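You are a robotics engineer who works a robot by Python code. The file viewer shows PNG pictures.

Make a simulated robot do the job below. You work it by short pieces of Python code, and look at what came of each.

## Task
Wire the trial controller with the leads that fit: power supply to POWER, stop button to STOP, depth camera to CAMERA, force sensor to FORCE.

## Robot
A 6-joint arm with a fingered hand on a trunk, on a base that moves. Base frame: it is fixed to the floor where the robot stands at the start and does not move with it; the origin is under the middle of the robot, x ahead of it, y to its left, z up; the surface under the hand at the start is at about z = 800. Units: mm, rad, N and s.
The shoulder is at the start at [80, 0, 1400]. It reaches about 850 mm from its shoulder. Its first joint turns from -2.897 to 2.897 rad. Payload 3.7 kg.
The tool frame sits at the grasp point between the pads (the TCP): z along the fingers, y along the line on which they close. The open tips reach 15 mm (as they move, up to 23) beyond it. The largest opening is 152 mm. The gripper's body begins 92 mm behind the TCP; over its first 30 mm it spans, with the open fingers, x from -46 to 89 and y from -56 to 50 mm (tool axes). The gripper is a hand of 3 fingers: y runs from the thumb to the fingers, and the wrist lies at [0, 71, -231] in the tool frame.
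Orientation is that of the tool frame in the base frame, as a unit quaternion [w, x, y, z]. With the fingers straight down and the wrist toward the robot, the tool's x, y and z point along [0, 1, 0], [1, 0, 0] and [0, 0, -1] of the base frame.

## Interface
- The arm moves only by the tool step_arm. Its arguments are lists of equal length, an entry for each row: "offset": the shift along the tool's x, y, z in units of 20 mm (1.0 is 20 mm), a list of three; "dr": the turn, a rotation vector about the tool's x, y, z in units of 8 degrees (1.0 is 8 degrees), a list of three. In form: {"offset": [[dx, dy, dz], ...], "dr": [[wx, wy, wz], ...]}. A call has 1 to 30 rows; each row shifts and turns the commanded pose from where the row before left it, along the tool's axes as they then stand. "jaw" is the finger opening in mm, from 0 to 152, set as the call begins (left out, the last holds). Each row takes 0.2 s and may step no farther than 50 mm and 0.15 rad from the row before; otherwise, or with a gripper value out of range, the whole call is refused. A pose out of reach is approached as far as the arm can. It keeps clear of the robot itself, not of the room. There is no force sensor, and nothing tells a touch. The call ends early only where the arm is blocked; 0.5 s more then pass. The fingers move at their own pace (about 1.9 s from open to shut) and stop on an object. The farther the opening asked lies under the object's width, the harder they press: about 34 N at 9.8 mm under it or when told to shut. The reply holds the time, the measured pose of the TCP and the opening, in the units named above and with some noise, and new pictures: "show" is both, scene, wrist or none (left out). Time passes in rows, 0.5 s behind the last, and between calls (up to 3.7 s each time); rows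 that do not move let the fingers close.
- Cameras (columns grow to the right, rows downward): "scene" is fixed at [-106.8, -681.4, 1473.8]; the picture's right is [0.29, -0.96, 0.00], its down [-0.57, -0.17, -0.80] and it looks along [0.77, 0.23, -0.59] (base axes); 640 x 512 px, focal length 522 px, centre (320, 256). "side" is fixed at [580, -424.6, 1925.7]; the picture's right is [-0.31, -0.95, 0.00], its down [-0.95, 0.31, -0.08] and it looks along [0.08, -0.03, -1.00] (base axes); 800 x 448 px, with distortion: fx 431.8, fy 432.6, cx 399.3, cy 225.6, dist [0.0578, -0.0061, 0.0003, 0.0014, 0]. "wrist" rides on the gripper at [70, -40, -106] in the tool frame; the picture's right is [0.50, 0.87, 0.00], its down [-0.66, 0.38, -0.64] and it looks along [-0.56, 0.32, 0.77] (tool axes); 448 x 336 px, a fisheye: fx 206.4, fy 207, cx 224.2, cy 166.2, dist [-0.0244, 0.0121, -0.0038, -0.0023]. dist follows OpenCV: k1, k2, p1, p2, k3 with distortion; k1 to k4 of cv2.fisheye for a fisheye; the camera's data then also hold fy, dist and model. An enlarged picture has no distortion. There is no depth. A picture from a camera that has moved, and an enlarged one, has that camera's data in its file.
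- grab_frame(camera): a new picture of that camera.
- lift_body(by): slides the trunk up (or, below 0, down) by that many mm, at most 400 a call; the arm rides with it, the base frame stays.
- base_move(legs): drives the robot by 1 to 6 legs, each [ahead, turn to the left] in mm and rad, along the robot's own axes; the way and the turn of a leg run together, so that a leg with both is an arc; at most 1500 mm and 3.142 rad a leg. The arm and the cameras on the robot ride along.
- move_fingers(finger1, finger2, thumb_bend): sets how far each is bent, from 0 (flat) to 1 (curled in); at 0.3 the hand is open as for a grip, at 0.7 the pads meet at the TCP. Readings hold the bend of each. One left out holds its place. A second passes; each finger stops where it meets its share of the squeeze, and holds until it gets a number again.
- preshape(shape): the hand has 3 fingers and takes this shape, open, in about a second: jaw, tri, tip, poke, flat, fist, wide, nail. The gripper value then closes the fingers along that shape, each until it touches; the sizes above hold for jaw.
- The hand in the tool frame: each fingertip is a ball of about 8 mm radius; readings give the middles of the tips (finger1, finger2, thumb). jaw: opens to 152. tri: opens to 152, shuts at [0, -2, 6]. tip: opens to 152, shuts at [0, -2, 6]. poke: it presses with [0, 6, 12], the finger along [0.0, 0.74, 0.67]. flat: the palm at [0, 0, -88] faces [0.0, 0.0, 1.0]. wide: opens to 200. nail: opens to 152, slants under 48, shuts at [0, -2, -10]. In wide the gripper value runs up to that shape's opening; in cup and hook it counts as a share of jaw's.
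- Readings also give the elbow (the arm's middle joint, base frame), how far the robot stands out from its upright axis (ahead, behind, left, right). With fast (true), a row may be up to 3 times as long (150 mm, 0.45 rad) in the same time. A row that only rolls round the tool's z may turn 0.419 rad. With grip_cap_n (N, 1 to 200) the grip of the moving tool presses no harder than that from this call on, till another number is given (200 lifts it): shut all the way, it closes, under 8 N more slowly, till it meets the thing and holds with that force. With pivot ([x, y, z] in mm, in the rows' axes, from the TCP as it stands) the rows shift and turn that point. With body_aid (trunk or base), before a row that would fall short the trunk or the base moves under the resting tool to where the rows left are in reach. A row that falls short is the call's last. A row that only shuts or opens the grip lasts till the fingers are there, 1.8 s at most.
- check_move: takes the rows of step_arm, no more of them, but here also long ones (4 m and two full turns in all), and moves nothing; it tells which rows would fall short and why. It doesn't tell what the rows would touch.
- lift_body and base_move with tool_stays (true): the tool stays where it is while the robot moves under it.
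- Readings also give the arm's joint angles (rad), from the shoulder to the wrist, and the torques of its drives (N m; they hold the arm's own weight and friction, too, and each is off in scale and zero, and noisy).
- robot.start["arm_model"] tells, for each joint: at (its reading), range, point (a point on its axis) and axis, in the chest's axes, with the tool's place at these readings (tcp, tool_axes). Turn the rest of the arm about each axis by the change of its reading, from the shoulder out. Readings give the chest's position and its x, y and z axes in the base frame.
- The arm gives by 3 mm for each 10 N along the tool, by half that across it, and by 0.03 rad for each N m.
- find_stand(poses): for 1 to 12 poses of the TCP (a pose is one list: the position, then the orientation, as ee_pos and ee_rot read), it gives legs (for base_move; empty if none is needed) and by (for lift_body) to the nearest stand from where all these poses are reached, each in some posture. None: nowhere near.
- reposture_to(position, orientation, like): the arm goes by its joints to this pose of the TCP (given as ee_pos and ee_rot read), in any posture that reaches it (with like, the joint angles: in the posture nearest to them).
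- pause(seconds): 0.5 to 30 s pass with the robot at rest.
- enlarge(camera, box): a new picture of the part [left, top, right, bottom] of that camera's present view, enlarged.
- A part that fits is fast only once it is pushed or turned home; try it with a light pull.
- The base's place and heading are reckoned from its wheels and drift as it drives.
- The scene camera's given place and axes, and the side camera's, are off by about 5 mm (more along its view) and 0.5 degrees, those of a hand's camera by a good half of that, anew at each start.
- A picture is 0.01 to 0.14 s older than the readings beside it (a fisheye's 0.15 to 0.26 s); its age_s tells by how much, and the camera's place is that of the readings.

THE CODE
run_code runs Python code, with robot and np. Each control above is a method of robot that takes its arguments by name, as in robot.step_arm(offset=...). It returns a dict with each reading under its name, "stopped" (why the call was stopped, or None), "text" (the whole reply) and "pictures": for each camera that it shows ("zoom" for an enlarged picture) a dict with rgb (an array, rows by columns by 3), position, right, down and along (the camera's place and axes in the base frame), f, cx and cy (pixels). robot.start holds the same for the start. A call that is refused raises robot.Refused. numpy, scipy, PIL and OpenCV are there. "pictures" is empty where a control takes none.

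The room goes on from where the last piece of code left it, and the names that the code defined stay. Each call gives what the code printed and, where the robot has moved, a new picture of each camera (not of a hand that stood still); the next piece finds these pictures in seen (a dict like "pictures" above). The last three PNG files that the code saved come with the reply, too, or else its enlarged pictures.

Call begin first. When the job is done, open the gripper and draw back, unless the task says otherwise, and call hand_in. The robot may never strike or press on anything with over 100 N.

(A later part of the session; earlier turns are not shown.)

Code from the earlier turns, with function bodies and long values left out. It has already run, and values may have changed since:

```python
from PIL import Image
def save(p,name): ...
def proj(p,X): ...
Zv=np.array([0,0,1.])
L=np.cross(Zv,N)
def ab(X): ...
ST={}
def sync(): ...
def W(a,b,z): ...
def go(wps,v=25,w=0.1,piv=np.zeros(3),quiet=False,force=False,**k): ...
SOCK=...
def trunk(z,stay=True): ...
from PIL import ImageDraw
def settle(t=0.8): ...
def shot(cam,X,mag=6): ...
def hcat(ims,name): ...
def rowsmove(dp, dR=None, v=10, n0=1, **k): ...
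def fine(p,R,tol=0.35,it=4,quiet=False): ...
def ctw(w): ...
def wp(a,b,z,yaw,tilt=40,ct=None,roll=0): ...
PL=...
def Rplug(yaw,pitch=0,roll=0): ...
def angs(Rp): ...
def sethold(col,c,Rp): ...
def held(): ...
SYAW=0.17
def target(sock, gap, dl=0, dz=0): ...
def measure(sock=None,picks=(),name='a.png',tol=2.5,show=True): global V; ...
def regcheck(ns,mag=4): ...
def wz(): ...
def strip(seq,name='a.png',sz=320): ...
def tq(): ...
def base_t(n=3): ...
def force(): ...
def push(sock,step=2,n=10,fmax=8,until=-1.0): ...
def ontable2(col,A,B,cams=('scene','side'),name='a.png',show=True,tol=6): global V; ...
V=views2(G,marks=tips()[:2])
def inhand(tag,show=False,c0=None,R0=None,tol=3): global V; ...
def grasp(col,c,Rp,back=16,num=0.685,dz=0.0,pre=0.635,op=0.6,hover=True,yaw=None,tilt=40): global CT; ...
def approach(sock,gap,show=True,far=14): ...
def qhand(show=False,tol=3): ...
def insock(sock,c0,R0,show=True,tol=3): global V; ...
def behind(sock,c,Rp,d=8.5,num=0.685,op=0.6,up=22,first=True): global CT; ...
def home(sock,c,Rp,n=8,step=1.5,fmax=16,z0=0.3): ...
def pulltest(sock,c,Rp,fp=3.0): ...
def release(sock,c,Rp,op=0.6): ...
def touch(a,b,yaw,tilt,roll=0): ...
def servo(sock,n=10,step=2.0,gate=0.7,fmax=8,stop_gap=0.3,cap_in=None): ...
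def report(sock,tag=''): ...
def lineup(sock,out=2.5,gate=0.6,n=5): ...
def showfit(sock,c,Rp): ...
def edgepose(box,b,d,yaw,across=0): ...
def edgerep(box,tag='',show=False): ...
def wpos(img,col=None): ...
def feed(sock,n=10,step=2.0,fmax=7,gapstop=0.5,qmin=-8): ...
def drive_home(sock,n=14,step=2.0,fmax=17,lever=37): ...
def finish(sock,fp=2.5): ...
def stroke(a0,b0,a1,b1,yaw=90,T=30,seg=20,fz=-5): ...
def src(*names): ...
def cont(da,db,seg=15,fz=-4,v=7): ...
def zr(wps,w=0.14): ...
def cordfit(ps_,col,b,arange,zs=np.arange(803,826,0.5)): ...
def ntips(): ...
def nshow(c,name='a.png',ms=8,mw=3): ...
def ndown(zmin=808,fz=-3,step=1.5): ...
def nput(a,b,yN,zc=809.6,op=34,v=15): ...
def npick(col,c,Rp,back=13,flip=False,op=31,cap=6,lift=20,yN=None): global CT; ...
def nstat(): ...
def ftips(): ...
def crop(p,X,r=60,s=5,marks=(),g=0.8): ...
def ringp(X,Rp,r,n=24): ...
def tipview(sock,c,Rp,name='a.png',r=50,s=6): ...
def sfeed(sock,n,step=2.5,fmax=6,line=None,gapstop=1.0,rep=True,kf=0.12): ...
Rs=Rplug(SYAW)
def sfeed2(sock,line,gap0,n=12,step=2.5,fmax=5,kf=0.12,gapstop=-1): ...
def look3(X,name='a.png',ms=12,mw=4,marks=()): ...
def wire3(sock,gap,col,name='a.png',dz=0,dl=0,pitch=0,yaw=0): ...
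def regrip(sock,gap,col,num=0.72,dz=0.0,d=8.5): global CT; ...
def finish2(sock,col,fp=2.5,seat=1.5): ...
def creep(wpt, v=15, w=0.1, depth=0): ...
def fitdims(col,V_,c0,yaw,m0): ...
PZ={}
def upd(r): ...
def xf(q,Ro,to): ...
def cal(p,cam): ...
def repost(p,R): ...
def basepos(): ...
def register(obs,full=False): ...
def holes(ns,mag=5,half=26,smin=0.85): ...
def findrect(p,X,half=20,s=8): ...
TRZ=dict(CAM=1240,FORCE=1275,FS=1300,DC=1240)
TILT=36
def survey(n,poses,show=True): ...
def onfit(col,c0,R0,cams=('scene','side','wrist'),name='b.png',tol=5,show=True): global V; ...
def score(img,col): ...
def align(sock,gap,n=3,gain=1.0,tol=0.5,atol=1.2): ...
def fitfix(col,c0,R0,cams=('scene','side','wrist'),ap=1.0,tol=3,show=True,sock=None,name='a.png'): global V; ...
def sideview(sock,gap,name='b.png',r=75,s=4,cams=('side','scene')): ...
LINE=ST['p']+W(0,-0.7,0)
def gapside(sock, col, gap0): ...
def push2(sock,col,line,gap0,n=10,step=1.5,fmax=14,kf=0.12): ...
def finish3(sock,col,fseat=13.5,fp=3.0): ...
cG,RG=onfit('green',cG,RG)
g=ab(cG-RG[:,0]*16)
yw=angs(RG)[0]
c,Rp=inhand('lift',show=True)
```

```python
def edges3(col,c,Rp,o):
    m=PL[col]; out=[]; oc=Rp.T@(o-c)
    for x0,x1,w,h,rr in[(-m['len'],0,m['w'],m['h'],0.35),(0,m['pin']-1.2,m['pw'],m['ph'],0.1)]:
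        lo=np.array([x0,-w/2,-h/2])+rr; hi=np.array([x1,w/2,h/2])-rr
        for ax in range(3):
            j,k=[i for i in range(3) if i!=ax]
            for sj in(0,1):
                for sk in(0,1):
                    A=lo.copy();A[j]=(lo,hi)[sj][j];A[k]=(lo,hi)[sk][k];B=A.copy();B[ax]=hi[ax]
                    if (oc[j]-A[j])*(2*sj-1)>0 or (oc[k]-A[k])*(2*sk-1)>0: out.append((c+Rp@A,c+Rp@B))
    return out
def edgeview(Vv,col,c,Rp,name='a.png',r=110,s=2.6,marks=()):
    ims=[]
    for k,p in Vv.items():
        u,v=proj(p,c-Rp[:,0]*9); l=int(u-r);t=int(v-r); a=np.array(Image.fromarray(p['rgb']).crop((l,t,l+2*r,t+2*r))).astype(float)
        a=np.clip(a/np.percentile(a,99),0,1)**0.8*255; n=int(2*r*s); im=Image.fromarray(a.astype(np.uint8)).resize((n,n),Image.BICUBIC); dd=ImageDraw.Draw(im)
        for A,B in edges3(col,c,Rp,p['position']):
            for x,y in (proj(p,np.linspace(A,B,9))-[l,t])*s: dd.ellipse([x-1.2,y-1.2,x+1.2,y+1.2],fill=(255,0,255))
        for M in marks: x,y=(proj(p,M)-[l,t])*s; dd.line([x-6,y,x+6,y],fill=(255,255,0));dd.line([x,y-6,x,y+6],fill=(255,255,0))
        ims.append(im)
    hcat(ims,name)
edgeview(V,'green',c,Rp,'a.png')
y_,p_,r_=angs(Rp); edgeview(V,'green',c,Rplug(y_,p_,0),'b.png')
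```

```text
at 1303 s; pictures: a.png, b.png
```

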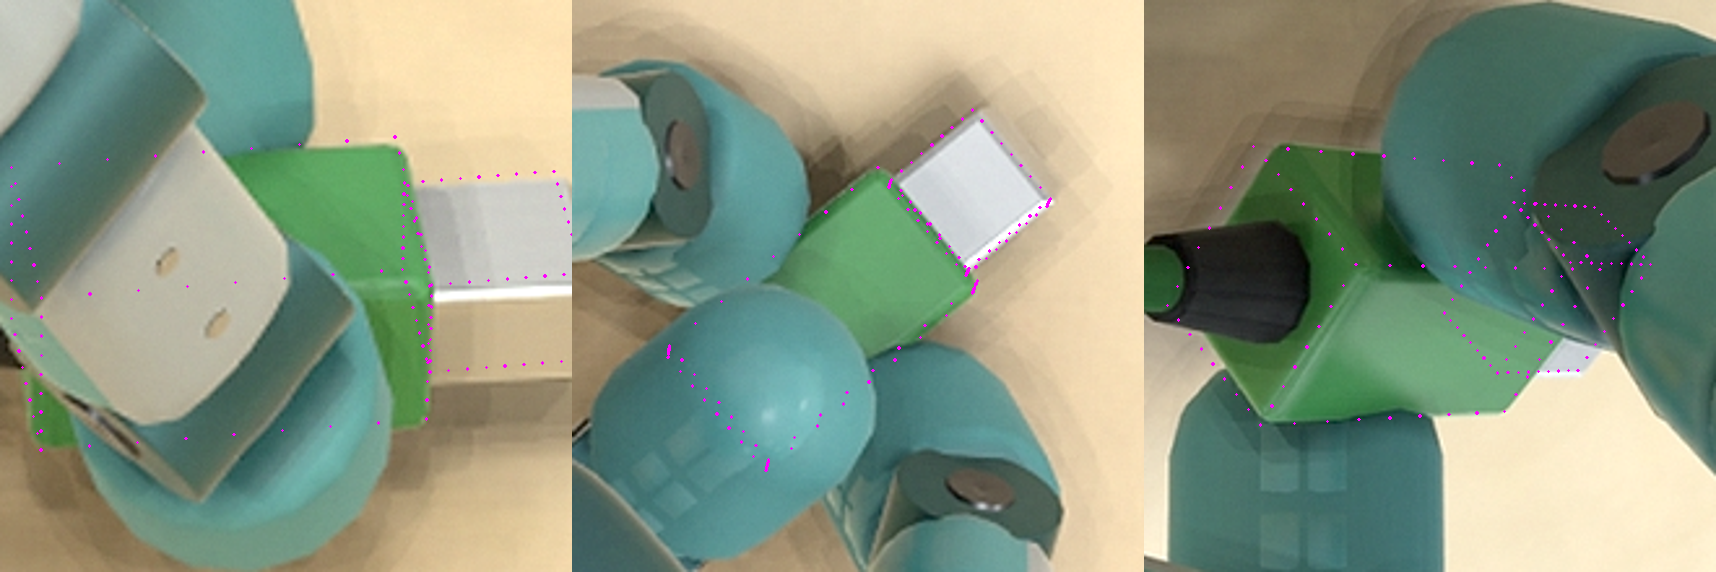

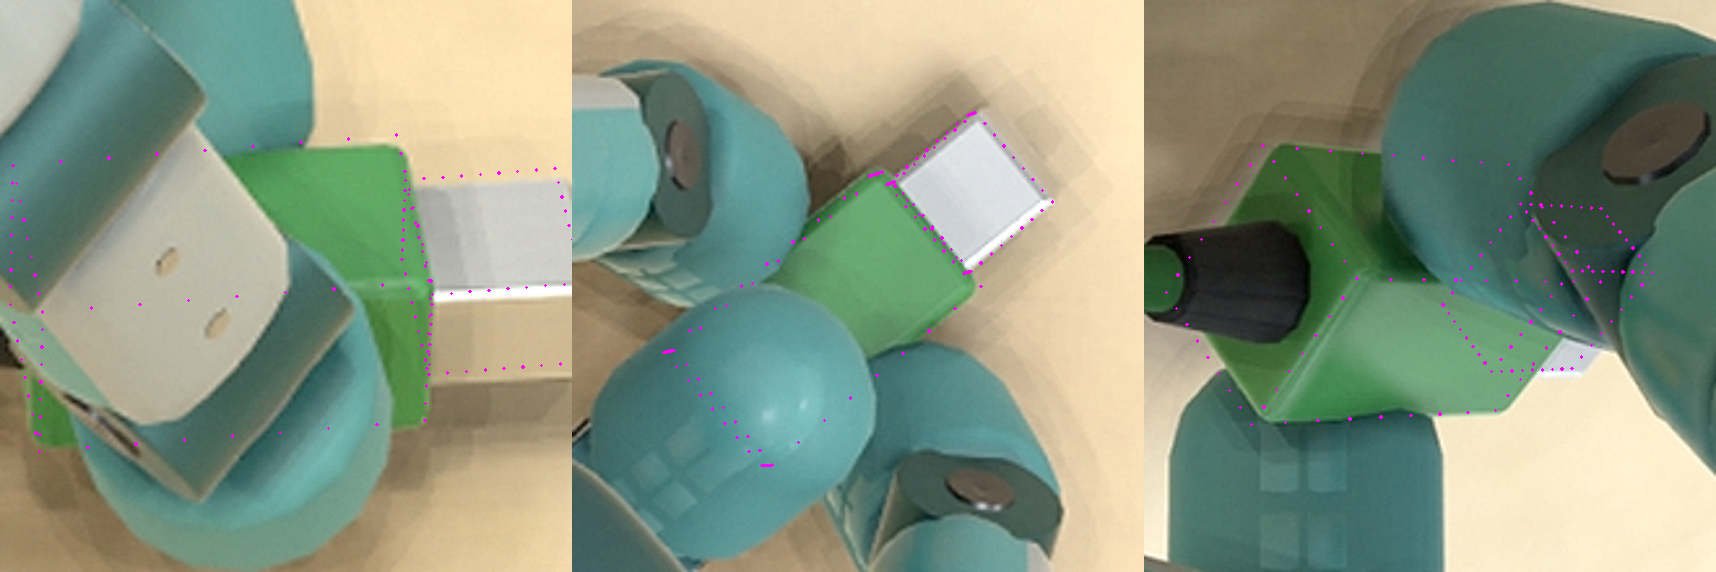

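```python
c,Rp=fitfix('green',c,Rplug(y_,0,0),ap=0.5,show=False); sethold('green',c,Rp)
for col in('green','grey'): PL[col]['pin']=12.6
creep(wp(790,-400,828,-30,TILT),v=12); ftips()
creep(wp(850,-445,830,-10,TILT),v=12); ftips()
creep(target('FS',55,dz=-10),v=10); ftips()
p1,R1=target('FS',20); creep((p1,R1),v=6); trunk(TRZ['FS']); sync(); settle(0.5); fine(p1,R1,tol=0.6); ftips(); base_t(2)
for cams in [('wrist',),('side','wrist')]:
    c,Rp=fitfix('green',held()[0],Rplug(SYAW),cams=cams,sock='FS',ap=0.5,show=False)
edgeview(V,'green',c,Rp,'a.png',marks=[SOCK['FS']],r=130)
sideview('FS',20,cams=('side','scene'))
```

```text
hold [-0.06 22.63 20.51] [-0.17  4.45  0.79]
at [ 778.18 -392.91  822.83] err [-0.2   0.38 -1.36] [-0.15  0.04 -0.18] q [-0.25  0.27  1.32  0.04 -1.65  0.72] chest z 1400.7646235212555
sep 28.4 [11.3 10.4]
at [ 838.59 -443.85  825.88] err [ 1.8  -1.18 -0.31] [ 0.27 -0.03  0.08] q [-0.05  0.41  1.11  0.02 -1.59  0.17] chest z 1400.76468584456
sep 28.4 [11.3 10.4]
at [ 887.3  -458.41  838.89] err [-0.72  0.14  1.91] [ 0.02 -0.18 -0.15] q [ 0.01  0.62  0.79 -0.01 -1.49 -0.08] chest z 1400.7645911175914
sep 28.4 [11.3 10.4]
trunk 1361.6654558035914 None err [-0.03  0.1  -0.  ] [0. 0. 0.]
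at [ 922.93 -459.75  847.89] err [-0.09 -1.3   0.91] [ 0.07 -0.31  0.3 ] q [ 0.    0.76  0.71 -0.01 -1.54 -0.08] chest z 1361.6654533195672
trunk 1299.664534637771 None err [ 0.58 -0.46 -1.49] [-0.02 -0.06  0.2 ]
fine 3 [ 0.26 -0.45 -0.69] [-0.28  0.39 -0.29] q [-0.    0.73  0.99 -0.01 -1.81 -0.07]
sep 28.4 [11.3 10.4]
('wrist',) rel [-20.5  -0.1  -1. ] [-7.9 -0.1 -1. ] [-0.1  0.2  0. ] n [207]
('side', 'wrist') rel [-19.4  -1.1  -1.8] [-6.8 -1.3 -1.7] [-0.5  0.4  0.1] n [159, 205]
at 1317 s; pictures: scene, wrist, side, a.png, b.png
```

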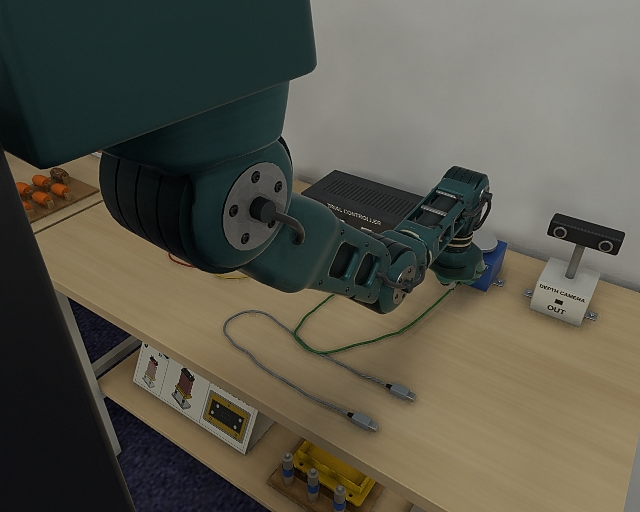

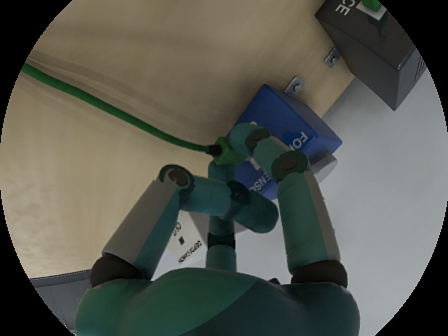

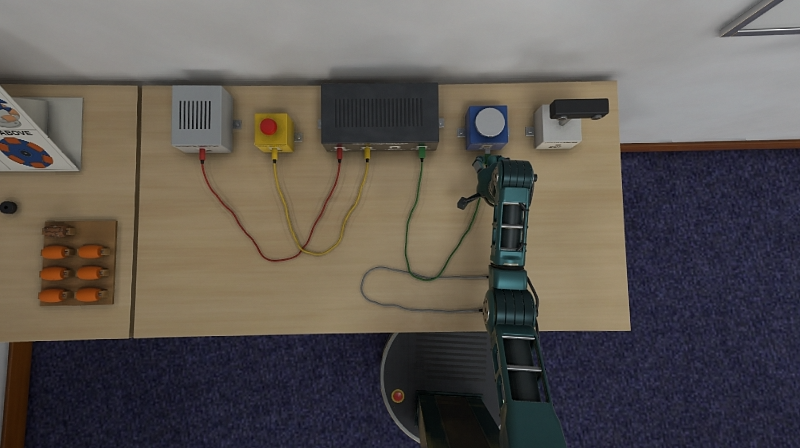

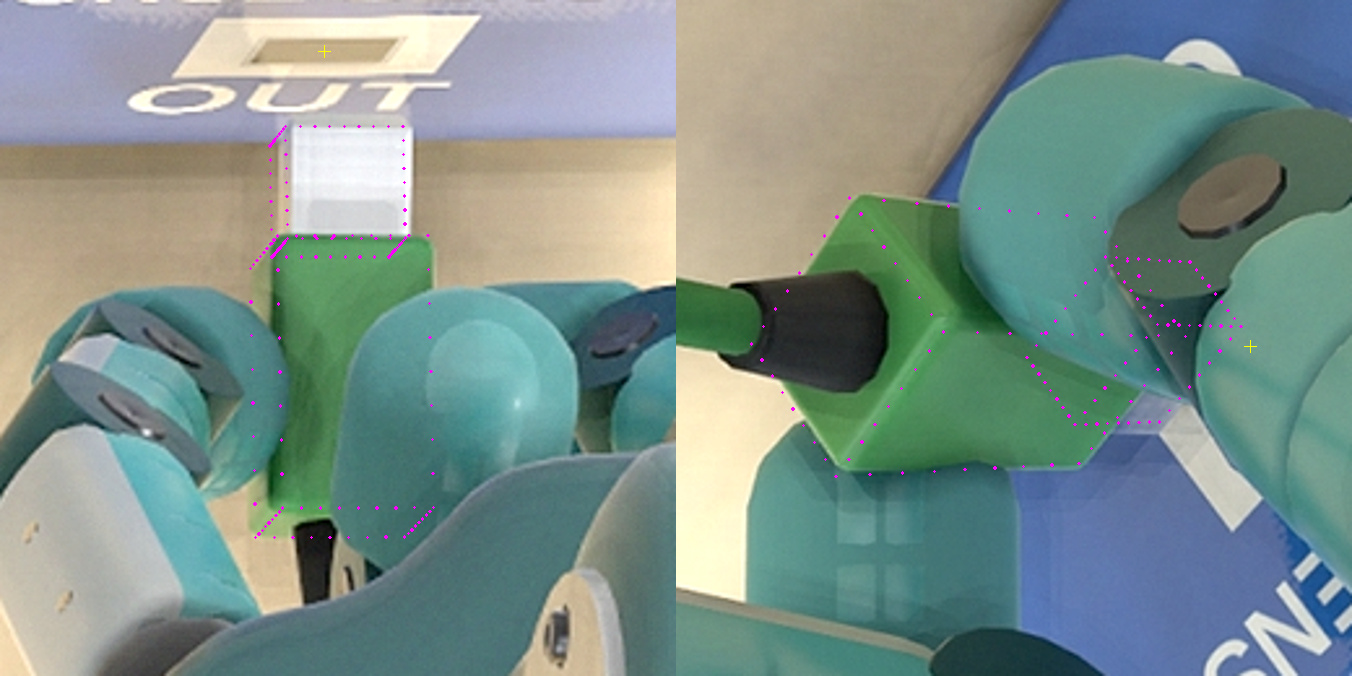

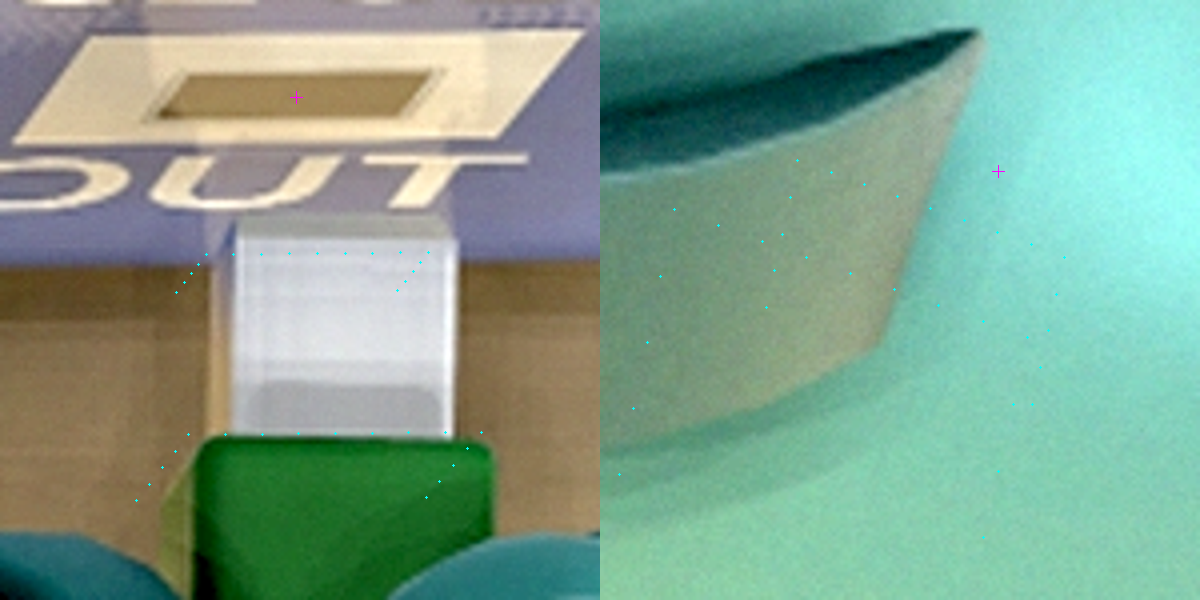

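```python
cF=SOCK['FS']+Rs@np.array([-19.7,-1.3,-1.9]); sethold('green',cF,Rplug(SYAW-1.8,0.8))
p1,R1=target('FS',15.5); rowsmove(p1-ST['p'],R1@ST['R'].T,v=3,n0=2); settle(0.5); fine(p1,R1,tol=0.4); base_t(2)
c,Rp=fitfix('green',held()[0],Rplug(SYAW),cams=('side','wrist'),sock='FS',ap=0.5,show=False)
edgeview(V,'green',c,Rp,'a.png',marks=[SOCK['FS']],r=130)
sideview('FS',15.5,cams=('side','wrist')); print(ab(ST['p']-p1))
```

```text
hold [-0.73 22.04 21.45] [-0.5   5.63  2.29]
fine 3 [-0.7  -0.36 -0.22] [ 0.18 -0.19 -0.01] q [ 0.    0.76  0.95 -0.01 -1.8  -0.11]
('side', 'wrist') rel [-16.5   0.4   0.6] [-3.9  0.5  0.6] [ 0.1 -0.1  0. ] n [159, 206]
[-0.73 -0.27 -0.22]
at 1323 s; pictures: scene, wrist, side, a.png, b.png
```

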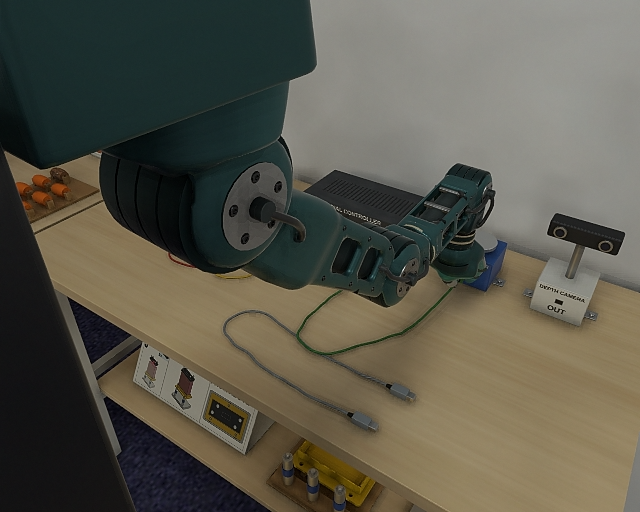

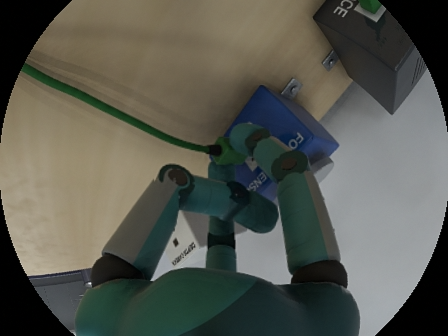

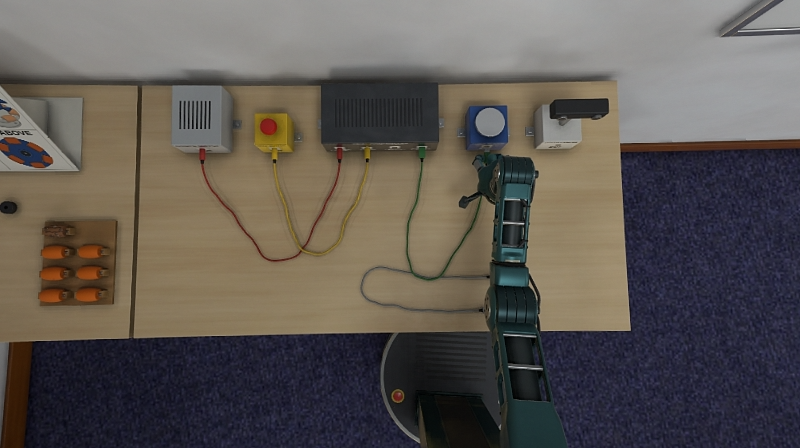

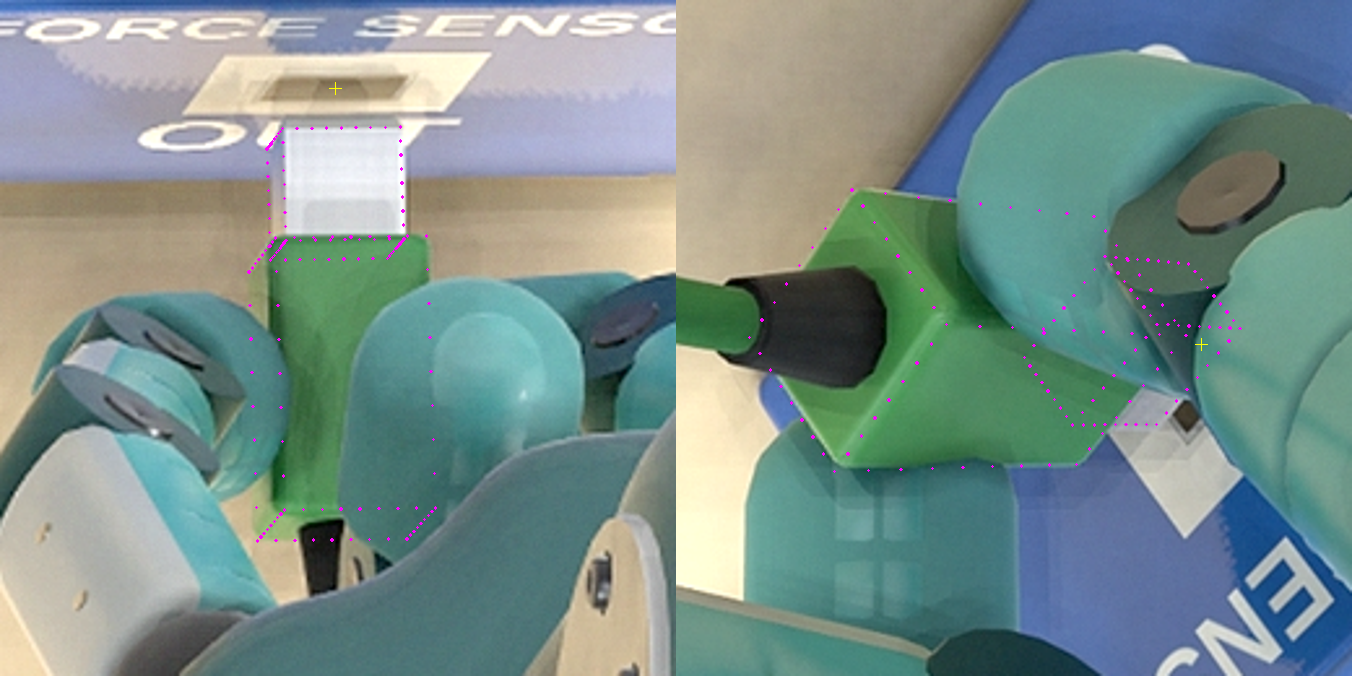

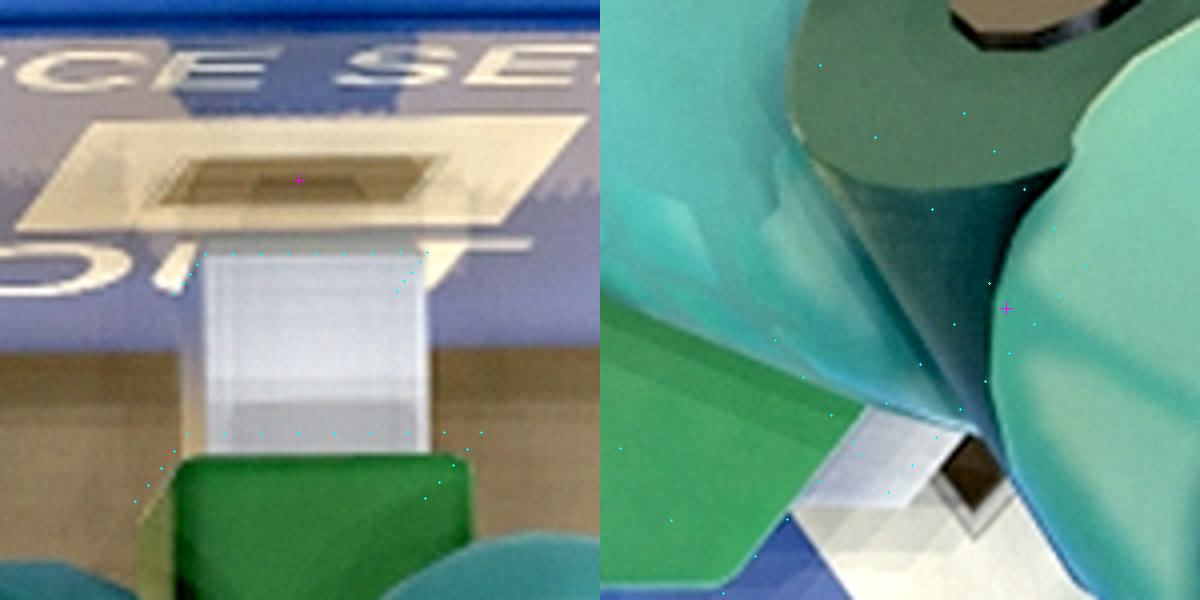

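```python
LINE=ST['p'].copy(); g0=16.6
sfeed2('FS',LINE,g0,n=7,step=1.6,fmax=4.0,gapstop=7.5)
gs=gapside('FS','green',8); print('seen',gs)
sideview('FS',gs or 8,name='a.png',cams=('side','wrist'))
if gs is not None and gs<10:
    push2('FS','green',LINE,g0,n=12,fmax=13.5)
    sideview('FS',0,cams=('side','wrist')); print(ST['q'])
```

```text
0 gap 14.8 lat [1.  0.3] F [-0.   0.1 -0.1] sep 28.4 [11.3 10.4]
1 gap 14.4 lat [0.3 0.6] F [ 0.1 -0.4  0.5] sep 28.4 [11.3 10.4]
2 gap 12.1 lat [-0.9  0.1] F [-0.3 -0.1  0.6] sep 28.4 [11.3 10.4]
3 gap 10.9 lat [ 0.2 -0.5] F [ 1.4 -0.6 -1.1] sep 27.7 [11.3  9.4]
4 gap 9.5 lat [-0.9  0.7] F [ 2.  -0.3  1.6] sep 27.7 [11.3  9.4]
5 gap 7.9 lat [0.7 0.9] F [ 2.1 -0.9  1.4] sep 27.7 [11.3  9.4]
6 gap 7.4 lat [-0.1  1. ] F [ 4.3 -1.   1.3] sep 27.7 [11.3  9.4]
seen 8.5
0 gap fk 4.9 seen 6.3 lat [0.7 0.2] F [ 3.9 -1.   0.7] sep 27.7 [11.3  9.4]
1 gap fk 5.4 seen 5.9 lat [ 1. -1.] F [ 5.7 -0.6 -0.5] sep 27.0 [11.3 10. ]
2 gap fk 4.1 seen 5.4 lat [-1.4  1.5] F [ 6.3 -0.7  0.5] sep 27.0 [11.3 10. ]
3 gap fk 3.9 seen 5.5 lat [-1.3  1.1] F [ 6.1 -0.7  0.8] sep 27.0 [11.3 10. ]
4 gap fk 2.2 seen 4.6 lat [-0.   0.1] F [ 8.1 -0.1  1.1] sep 27.0 [11.3 10. ]
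5 gap fk 2.8 seen 4.2 lat [ 0.5 -0.9] F [10.6  0.6  0.2] sep 27.1 [11.3 10.2]
6 gap fk 1.0 seen 3.9 lat [-0.9 -1. ] F [11.   0.1  0.8] sep 27.1 [11.3 10.2]
7 gap fk 0.5 seen 3.9 lat [-0.8 -1.1] F [11.2  0.8  0.6] sep 27.1 [11.3 10.2]
8 gap fk -5.7 seen 1.5 lat [ 0.6 -0.4] F [4.6 1.3 0.2] sep 26.0 [11.5 10.2]
9 gap fk -6.2 seen 1.3 lat [ 0.5 -0.4] F [7.9 0.7 0.3] sep 24.6 [11.5 10.1]
[-0.    0.9   0.66 -0.01 -1.66 -0.1 ]
at 1335 s; pictures: scene, wrist, side, a.png, b.png
```

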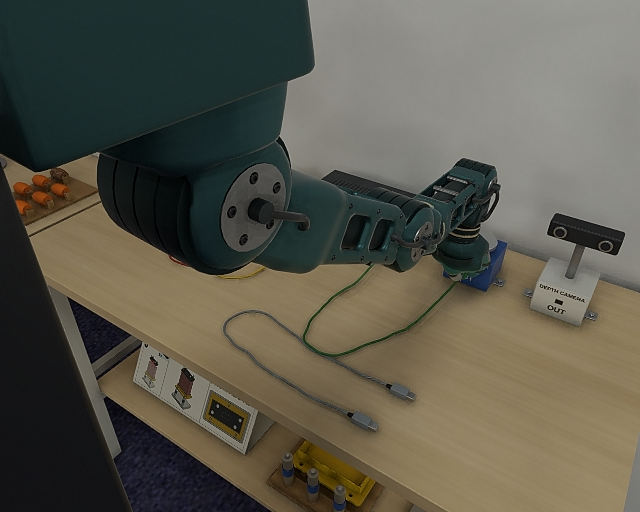

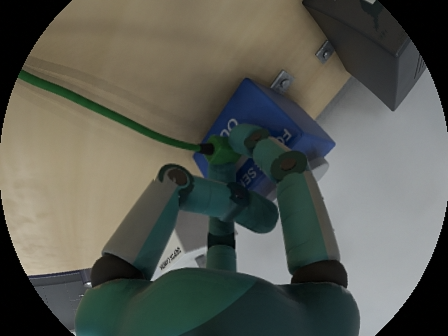

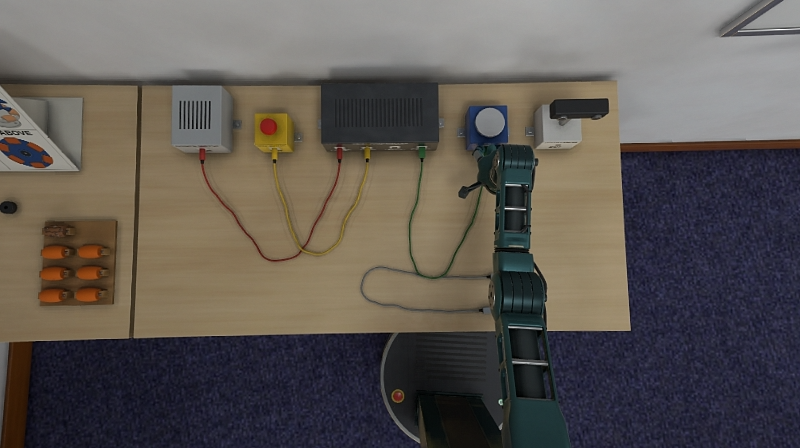

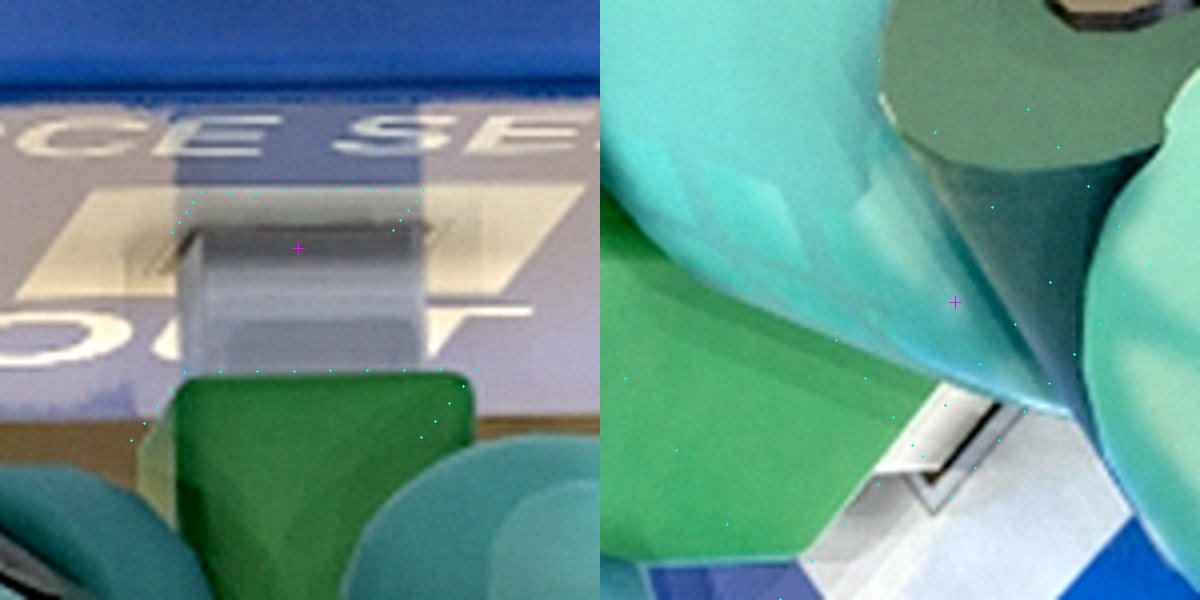

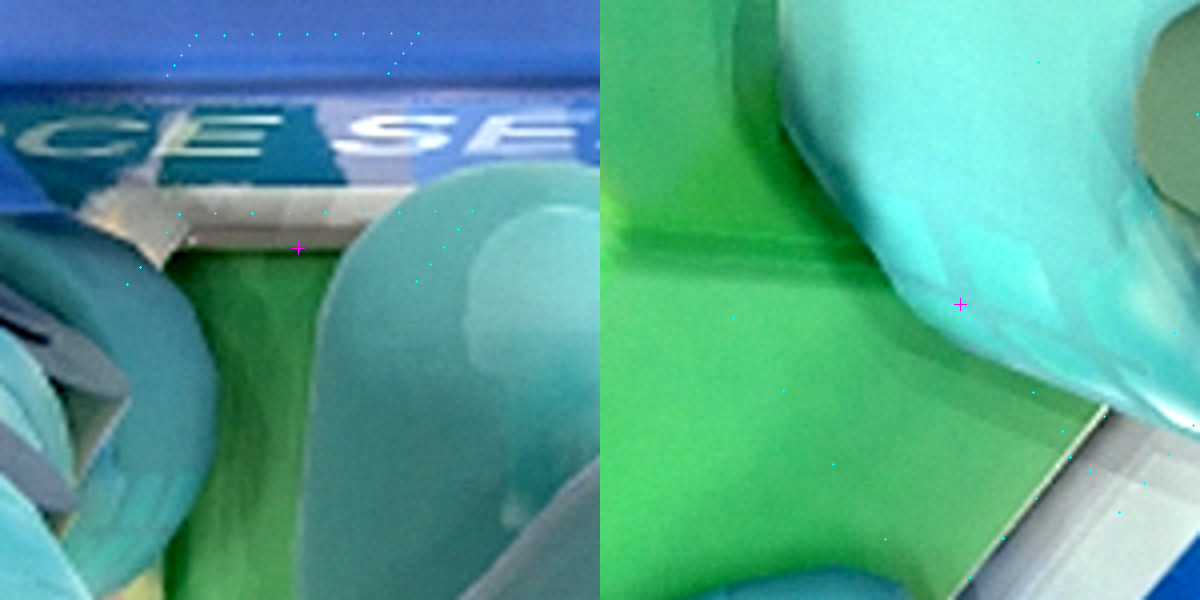

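```python
rowsmove(-Rs[:,0]*4,n0=1); print(force(),gapside('FS','green',1))
upd(robot.move_fingers(finger1=0.6,finger2=0.6)); sync()
CT=ctw(6.5); G=SOCK['FS']-Rs[:,0]*(1.3+36.3); g=ab(G)
go([wp(g[0]-1,g[1],g[2]+1,SYAW,40)],v=6,piv=CT); settle(0.5); gs=gapside('FS','green',1); print('gap',gs)
LINE=regrip('FS',gs,'green',dz=1.0)
push2('FS','green',LINE,gs,n=10,fmax=13.5)
sideview('FS',0,cams=('side','wrist'))
```

```text
[-0.21 -0.24  3.17] 1.3
at [ 925.05 -456.56  839.69] err [ 1.41  1.54 -1.69] [-0.17 -0.28 -0.22] q [-0.    0.65  1.09  0.   -1.74 -0.06] chest z 1300.36533444247
gap 1.4
fine 3 [-0.74 -0.75  0.61] [-0.04  0.25 -0.31] q [ 0.    0.66  1.09  0.   -1.75 -0.06]
[[7.2, 4.7, 6.1], [-7.7, 4.9, 6.5]] [-0.14 -0.43 -1.73]
0 gap fk 1.8 seen 1.6 lat [-0.3  0.9] F [1.3 0.5 1.6] sep 14.9 [6.1 6.5]
1 gap fk 1.6 seen 1.5 lat [-0.2  0.5] F [ 5.2  0.  -0.7] sep 14.9 [6.1 6.5]
2 gap fk 1.3 seen 1.4 lat [-0.2  0.3] F [6.5 0.1 0.2] sep 14.9 [6.1 6.5]
3 gap fk 0.1 seen 1.5 lat [-0.5 -1.4] F [ 8.1 -0.   0.1] sep 14.9 [6.1 6.5]
4 gap fk 0.4 seen 1.3 lat [ 1.5 -1. ] F [8.  0.3 0. ] sep 16.0 [5.3 5.2]
5 gap fk 0.3 seen 1.1 lat [ 1.4 -0.7] F [8.1 0.2 1.6] sep 16.0 [5.3 5.2]
6 gap fk -1.9 seen -0.2 lat [-0.7 -1.6] F [ 8.8 -0.6  2.7] sep 16.0 [5.3 5.2]
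7 gap fk -2.2 seen -0.2 lat [-0.7 -1.8] F [12.4 -0.8  1.5] sep 16.0 [5.3 5.2]
at 1351 s; pictures: scene, wrist, side, b.png
```

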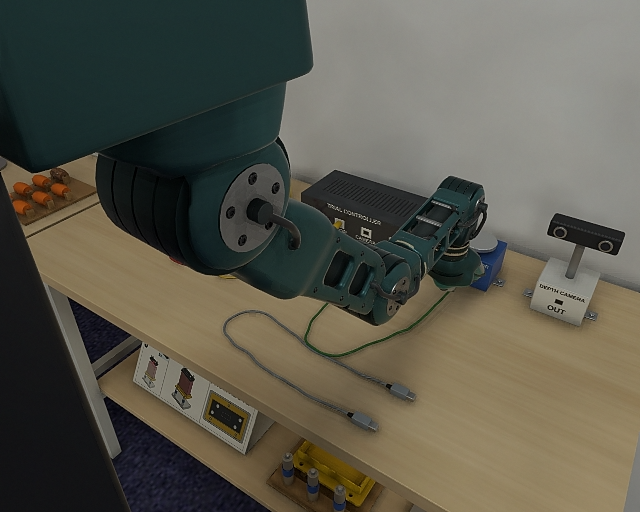

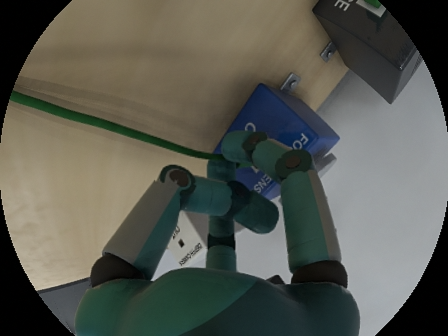

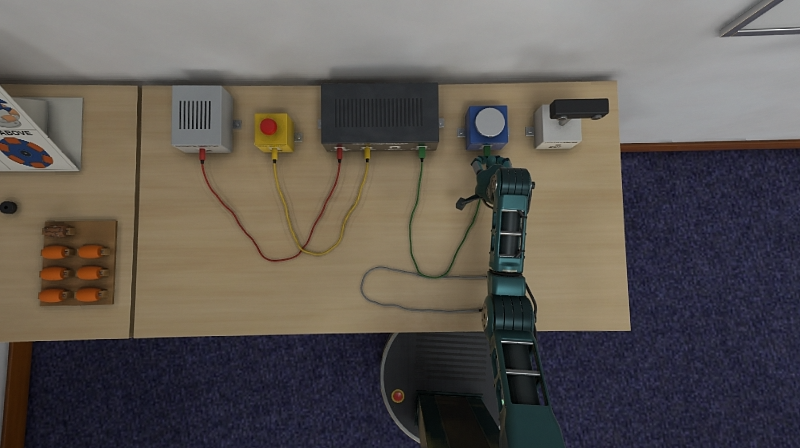

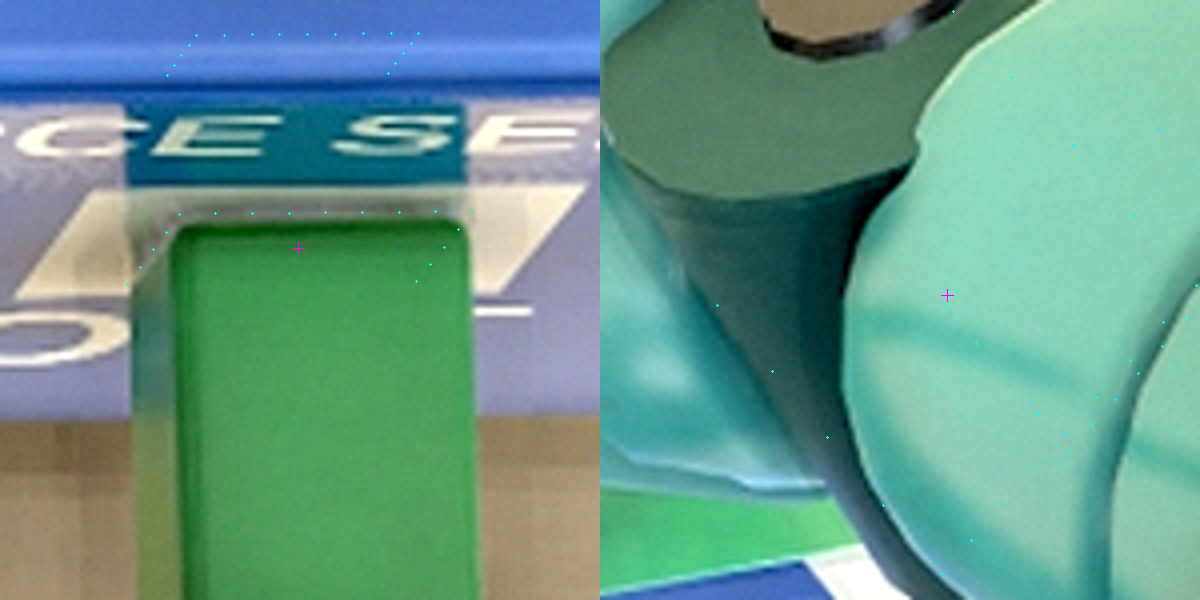

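```python
c,Rp=finish3('FS','green',fp=2.5)
trunk(ST['cp'][2]+30,stay=False); trunk(1420); sync()
creep(wp(760,-560,900,-40,TILT),v=25); settle(0.5)
z=shot('side',W(700,-380,805),2.6); save(z,'b.png')
z=shot('scene',W(650,-330,805),4); save(z,'c.png')
```

```text
seat [13.3 -0.1  1.6] -0.4 [[7.9, 5.0, 5.3], [-8.1, 5.2, 5.2]]
seat [14.9 -0.2  1.6] -0.4 [[7.9, 5.0, 5.3], [-8.1, 5.2, 5.2]]
pull 5 [-2.7  1.1  0. ] -0.4 [[7.9, 5.0, 5.3], [-8.1, 5.2, 5.2]]
free -0.4 [ 0.01  0.51  1.5  -0.   -2.   -0.07]
trunk 1329.5659156060287 None err [0. 0. 0.] [0. 0. 0.]
trunk 1417.6645452762762 None err [ 0.1   0.35 -0.2 ] [0. 0. 0.]
trunk 1432.4645378591092 None err [0.42 0.98 0.4 ] [0. 0. 0.]
at [ 752.1  -553.66  895.49] err [ 0.77 -0.93 -2.23] [ 0.23 -0.23  0.18] q [ 0.15  0.21  1.57  0.04 -1.83  0.49] chest z 1432.3644731018967
at 1366 s; pictures: scene, wrist, side, a.png, b.png, c.png
```

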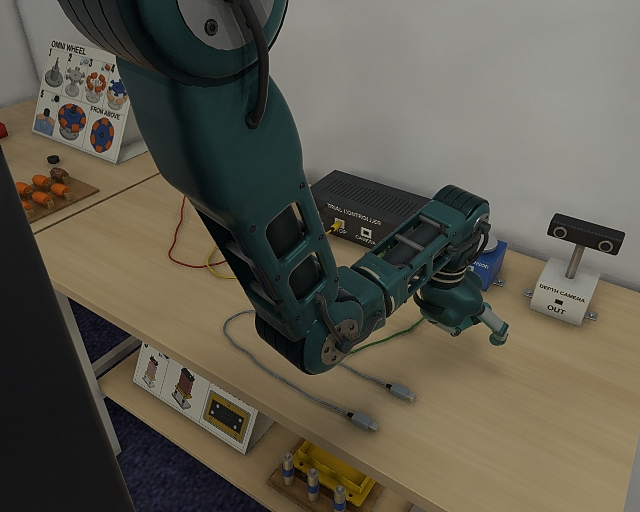

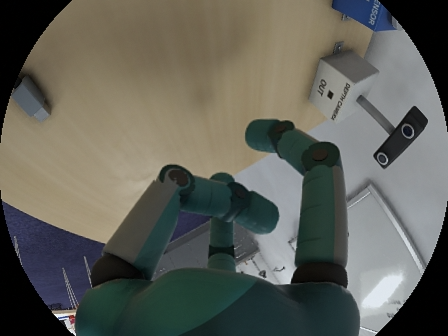

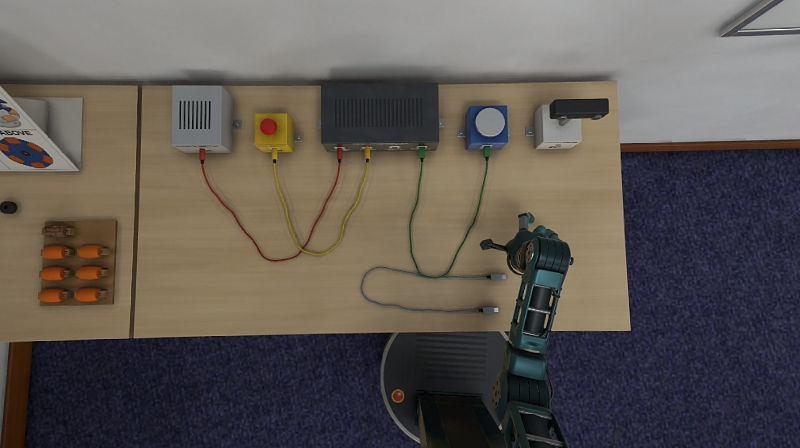

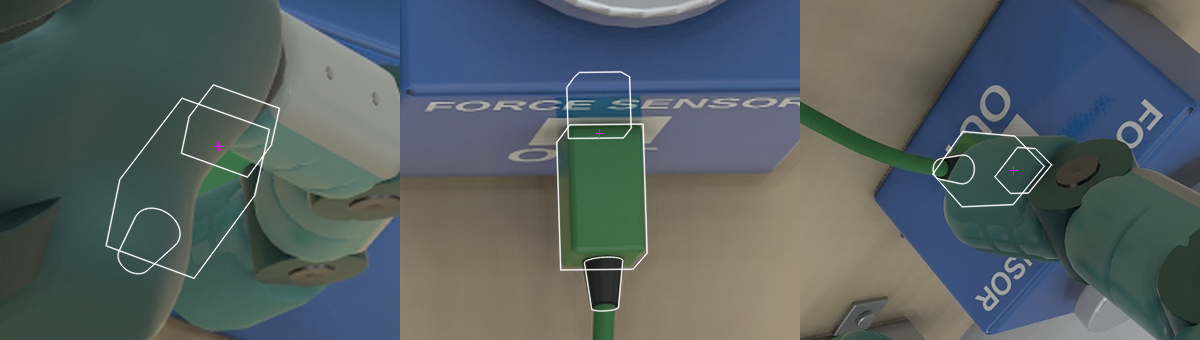

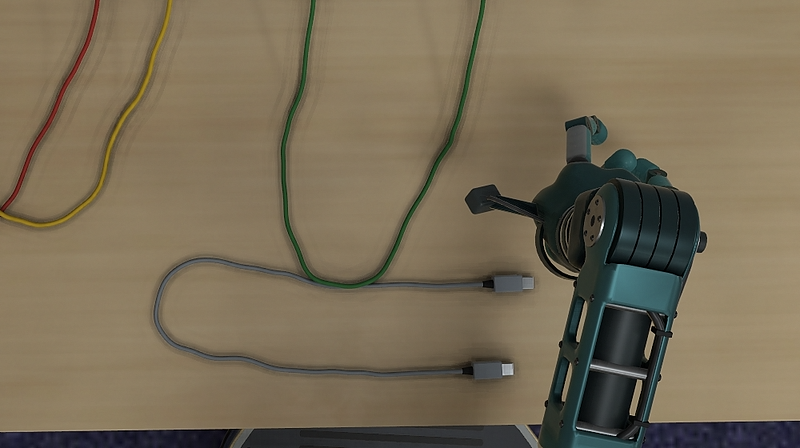

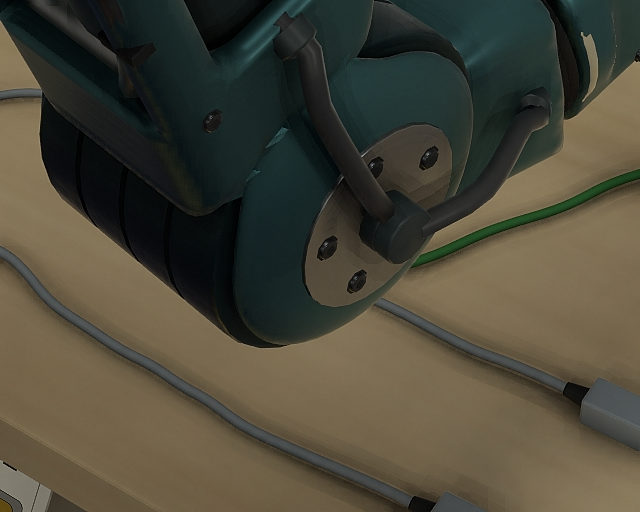

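```python
CT=ctw(15.5); cG,RG=PZ['Gr1']; g=ab(cG-RG[:,0]*16); yw=angs(RG)[0]
creep(wp(g[0]+20,g[1],885,yw+10,TILT),v=25,w=0.14); creep(wp(g[0],g[1]+14,850,yw,TILT)); settle(0.6)
V={cam:shot(cam,cG-RG[:,0]*10,4 if cam=='wrist' else 10) for cam in('scene','side','wrist')}
for k,p in V.items():
    for nm,Q in dict(top=(-8,0,7),left=(-12,7.7,0),right=(-12,-7.7,0),rear=(-27.8,5.5,4.5),shelltop=(6,0,3.9),relief=(-33,0,3),table=(0,25,-7)).items():
        u,v=proj(p,cG+RG@np.array(Q)).astype(int); px=p['rgb'][v-2:v+3,u-2:u+3].reshape(-1,3).mean(0); s_=px.sum()+12
        print(k,nm,px.round(0),'g-r',round((px[1]-px[0])/s_,3),'b-r',round((px[2]-px[0])/s_,3))
edgeview(V,'grey',cG,RG,'a.png',r=130,s=2)
```

```text
at [ 656.17 -463.53  881.1 ] err [-3.01  1.38 -0.09] [-0.23 -0.06 -0.14] q [-0.19  0.04  1.72  0.07 -1.77  1.52] chest z 1432.364632636194
at [ 642.74 -450.24  845.99] err [ 1.24  0.42 -0.2 ] [0.17 0.02 0.17] q [-0.24  0.05  1.58  0.07 -1.62  1.73] chest z 1432.3645403932494
scene top [88. 94. 94.] g-r 0.022 b-r 0.023
scene left [88. 94. 95.] g-r 0.022 b-r 0.026
scene right [83. 85. 80.] g-r 0.007 b-r -0.011
scene rear [75. 80. 81.] g-r 0.023 b-r 0.027
scene shelltop [104. 105. 102.] g-r 0.004 b-r -0.006
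scene relief [50. 72. 62.] g-r 0.111 b-r 0.061
scene table [134. 118.  88.] g-r -0.045 b-r -0.13
side top [ 95. 102. 107.] g-r 0.021 b-r 0.036
side left [79. 80. 80.] g-r 0.005 b-r 0.004
side right [103. 101.  97.] g-r -0.006 b-r -0.02
side rear [41. 43. 44.] g-r 0.014 b-r 0.016
side shelltop [138. 143. 145.] g-r 0.011 b-r 0.016
side relief [16. 25. 26.] g-r 0.113 b-r 0.125
side table [140. 125.  99.] g-r -0.04 b-r -0.11
wrist top [ 91. 100. 107.] g-r 0.029 b-r 0.05
wrist left [63. 64. 60.] g-r 0.004 b-r -0.014
wrist right [ 87.  95. 102.] g-r 0.029 b-r 0.052
wrist rear [37. 39. 38.] g-r 0.01 b-r 0.001
wrist shelltop [114. 118. 121.] g-r 0.012 b-r 0.02
wrist relief [28. 30. 31.] g-r 0.02 b-r 0.039
wrist table [130. 121. 100.] g-r -0.026 b-r -0.082
at 1370 s; pictures: scene, wrist, side, a.png
```

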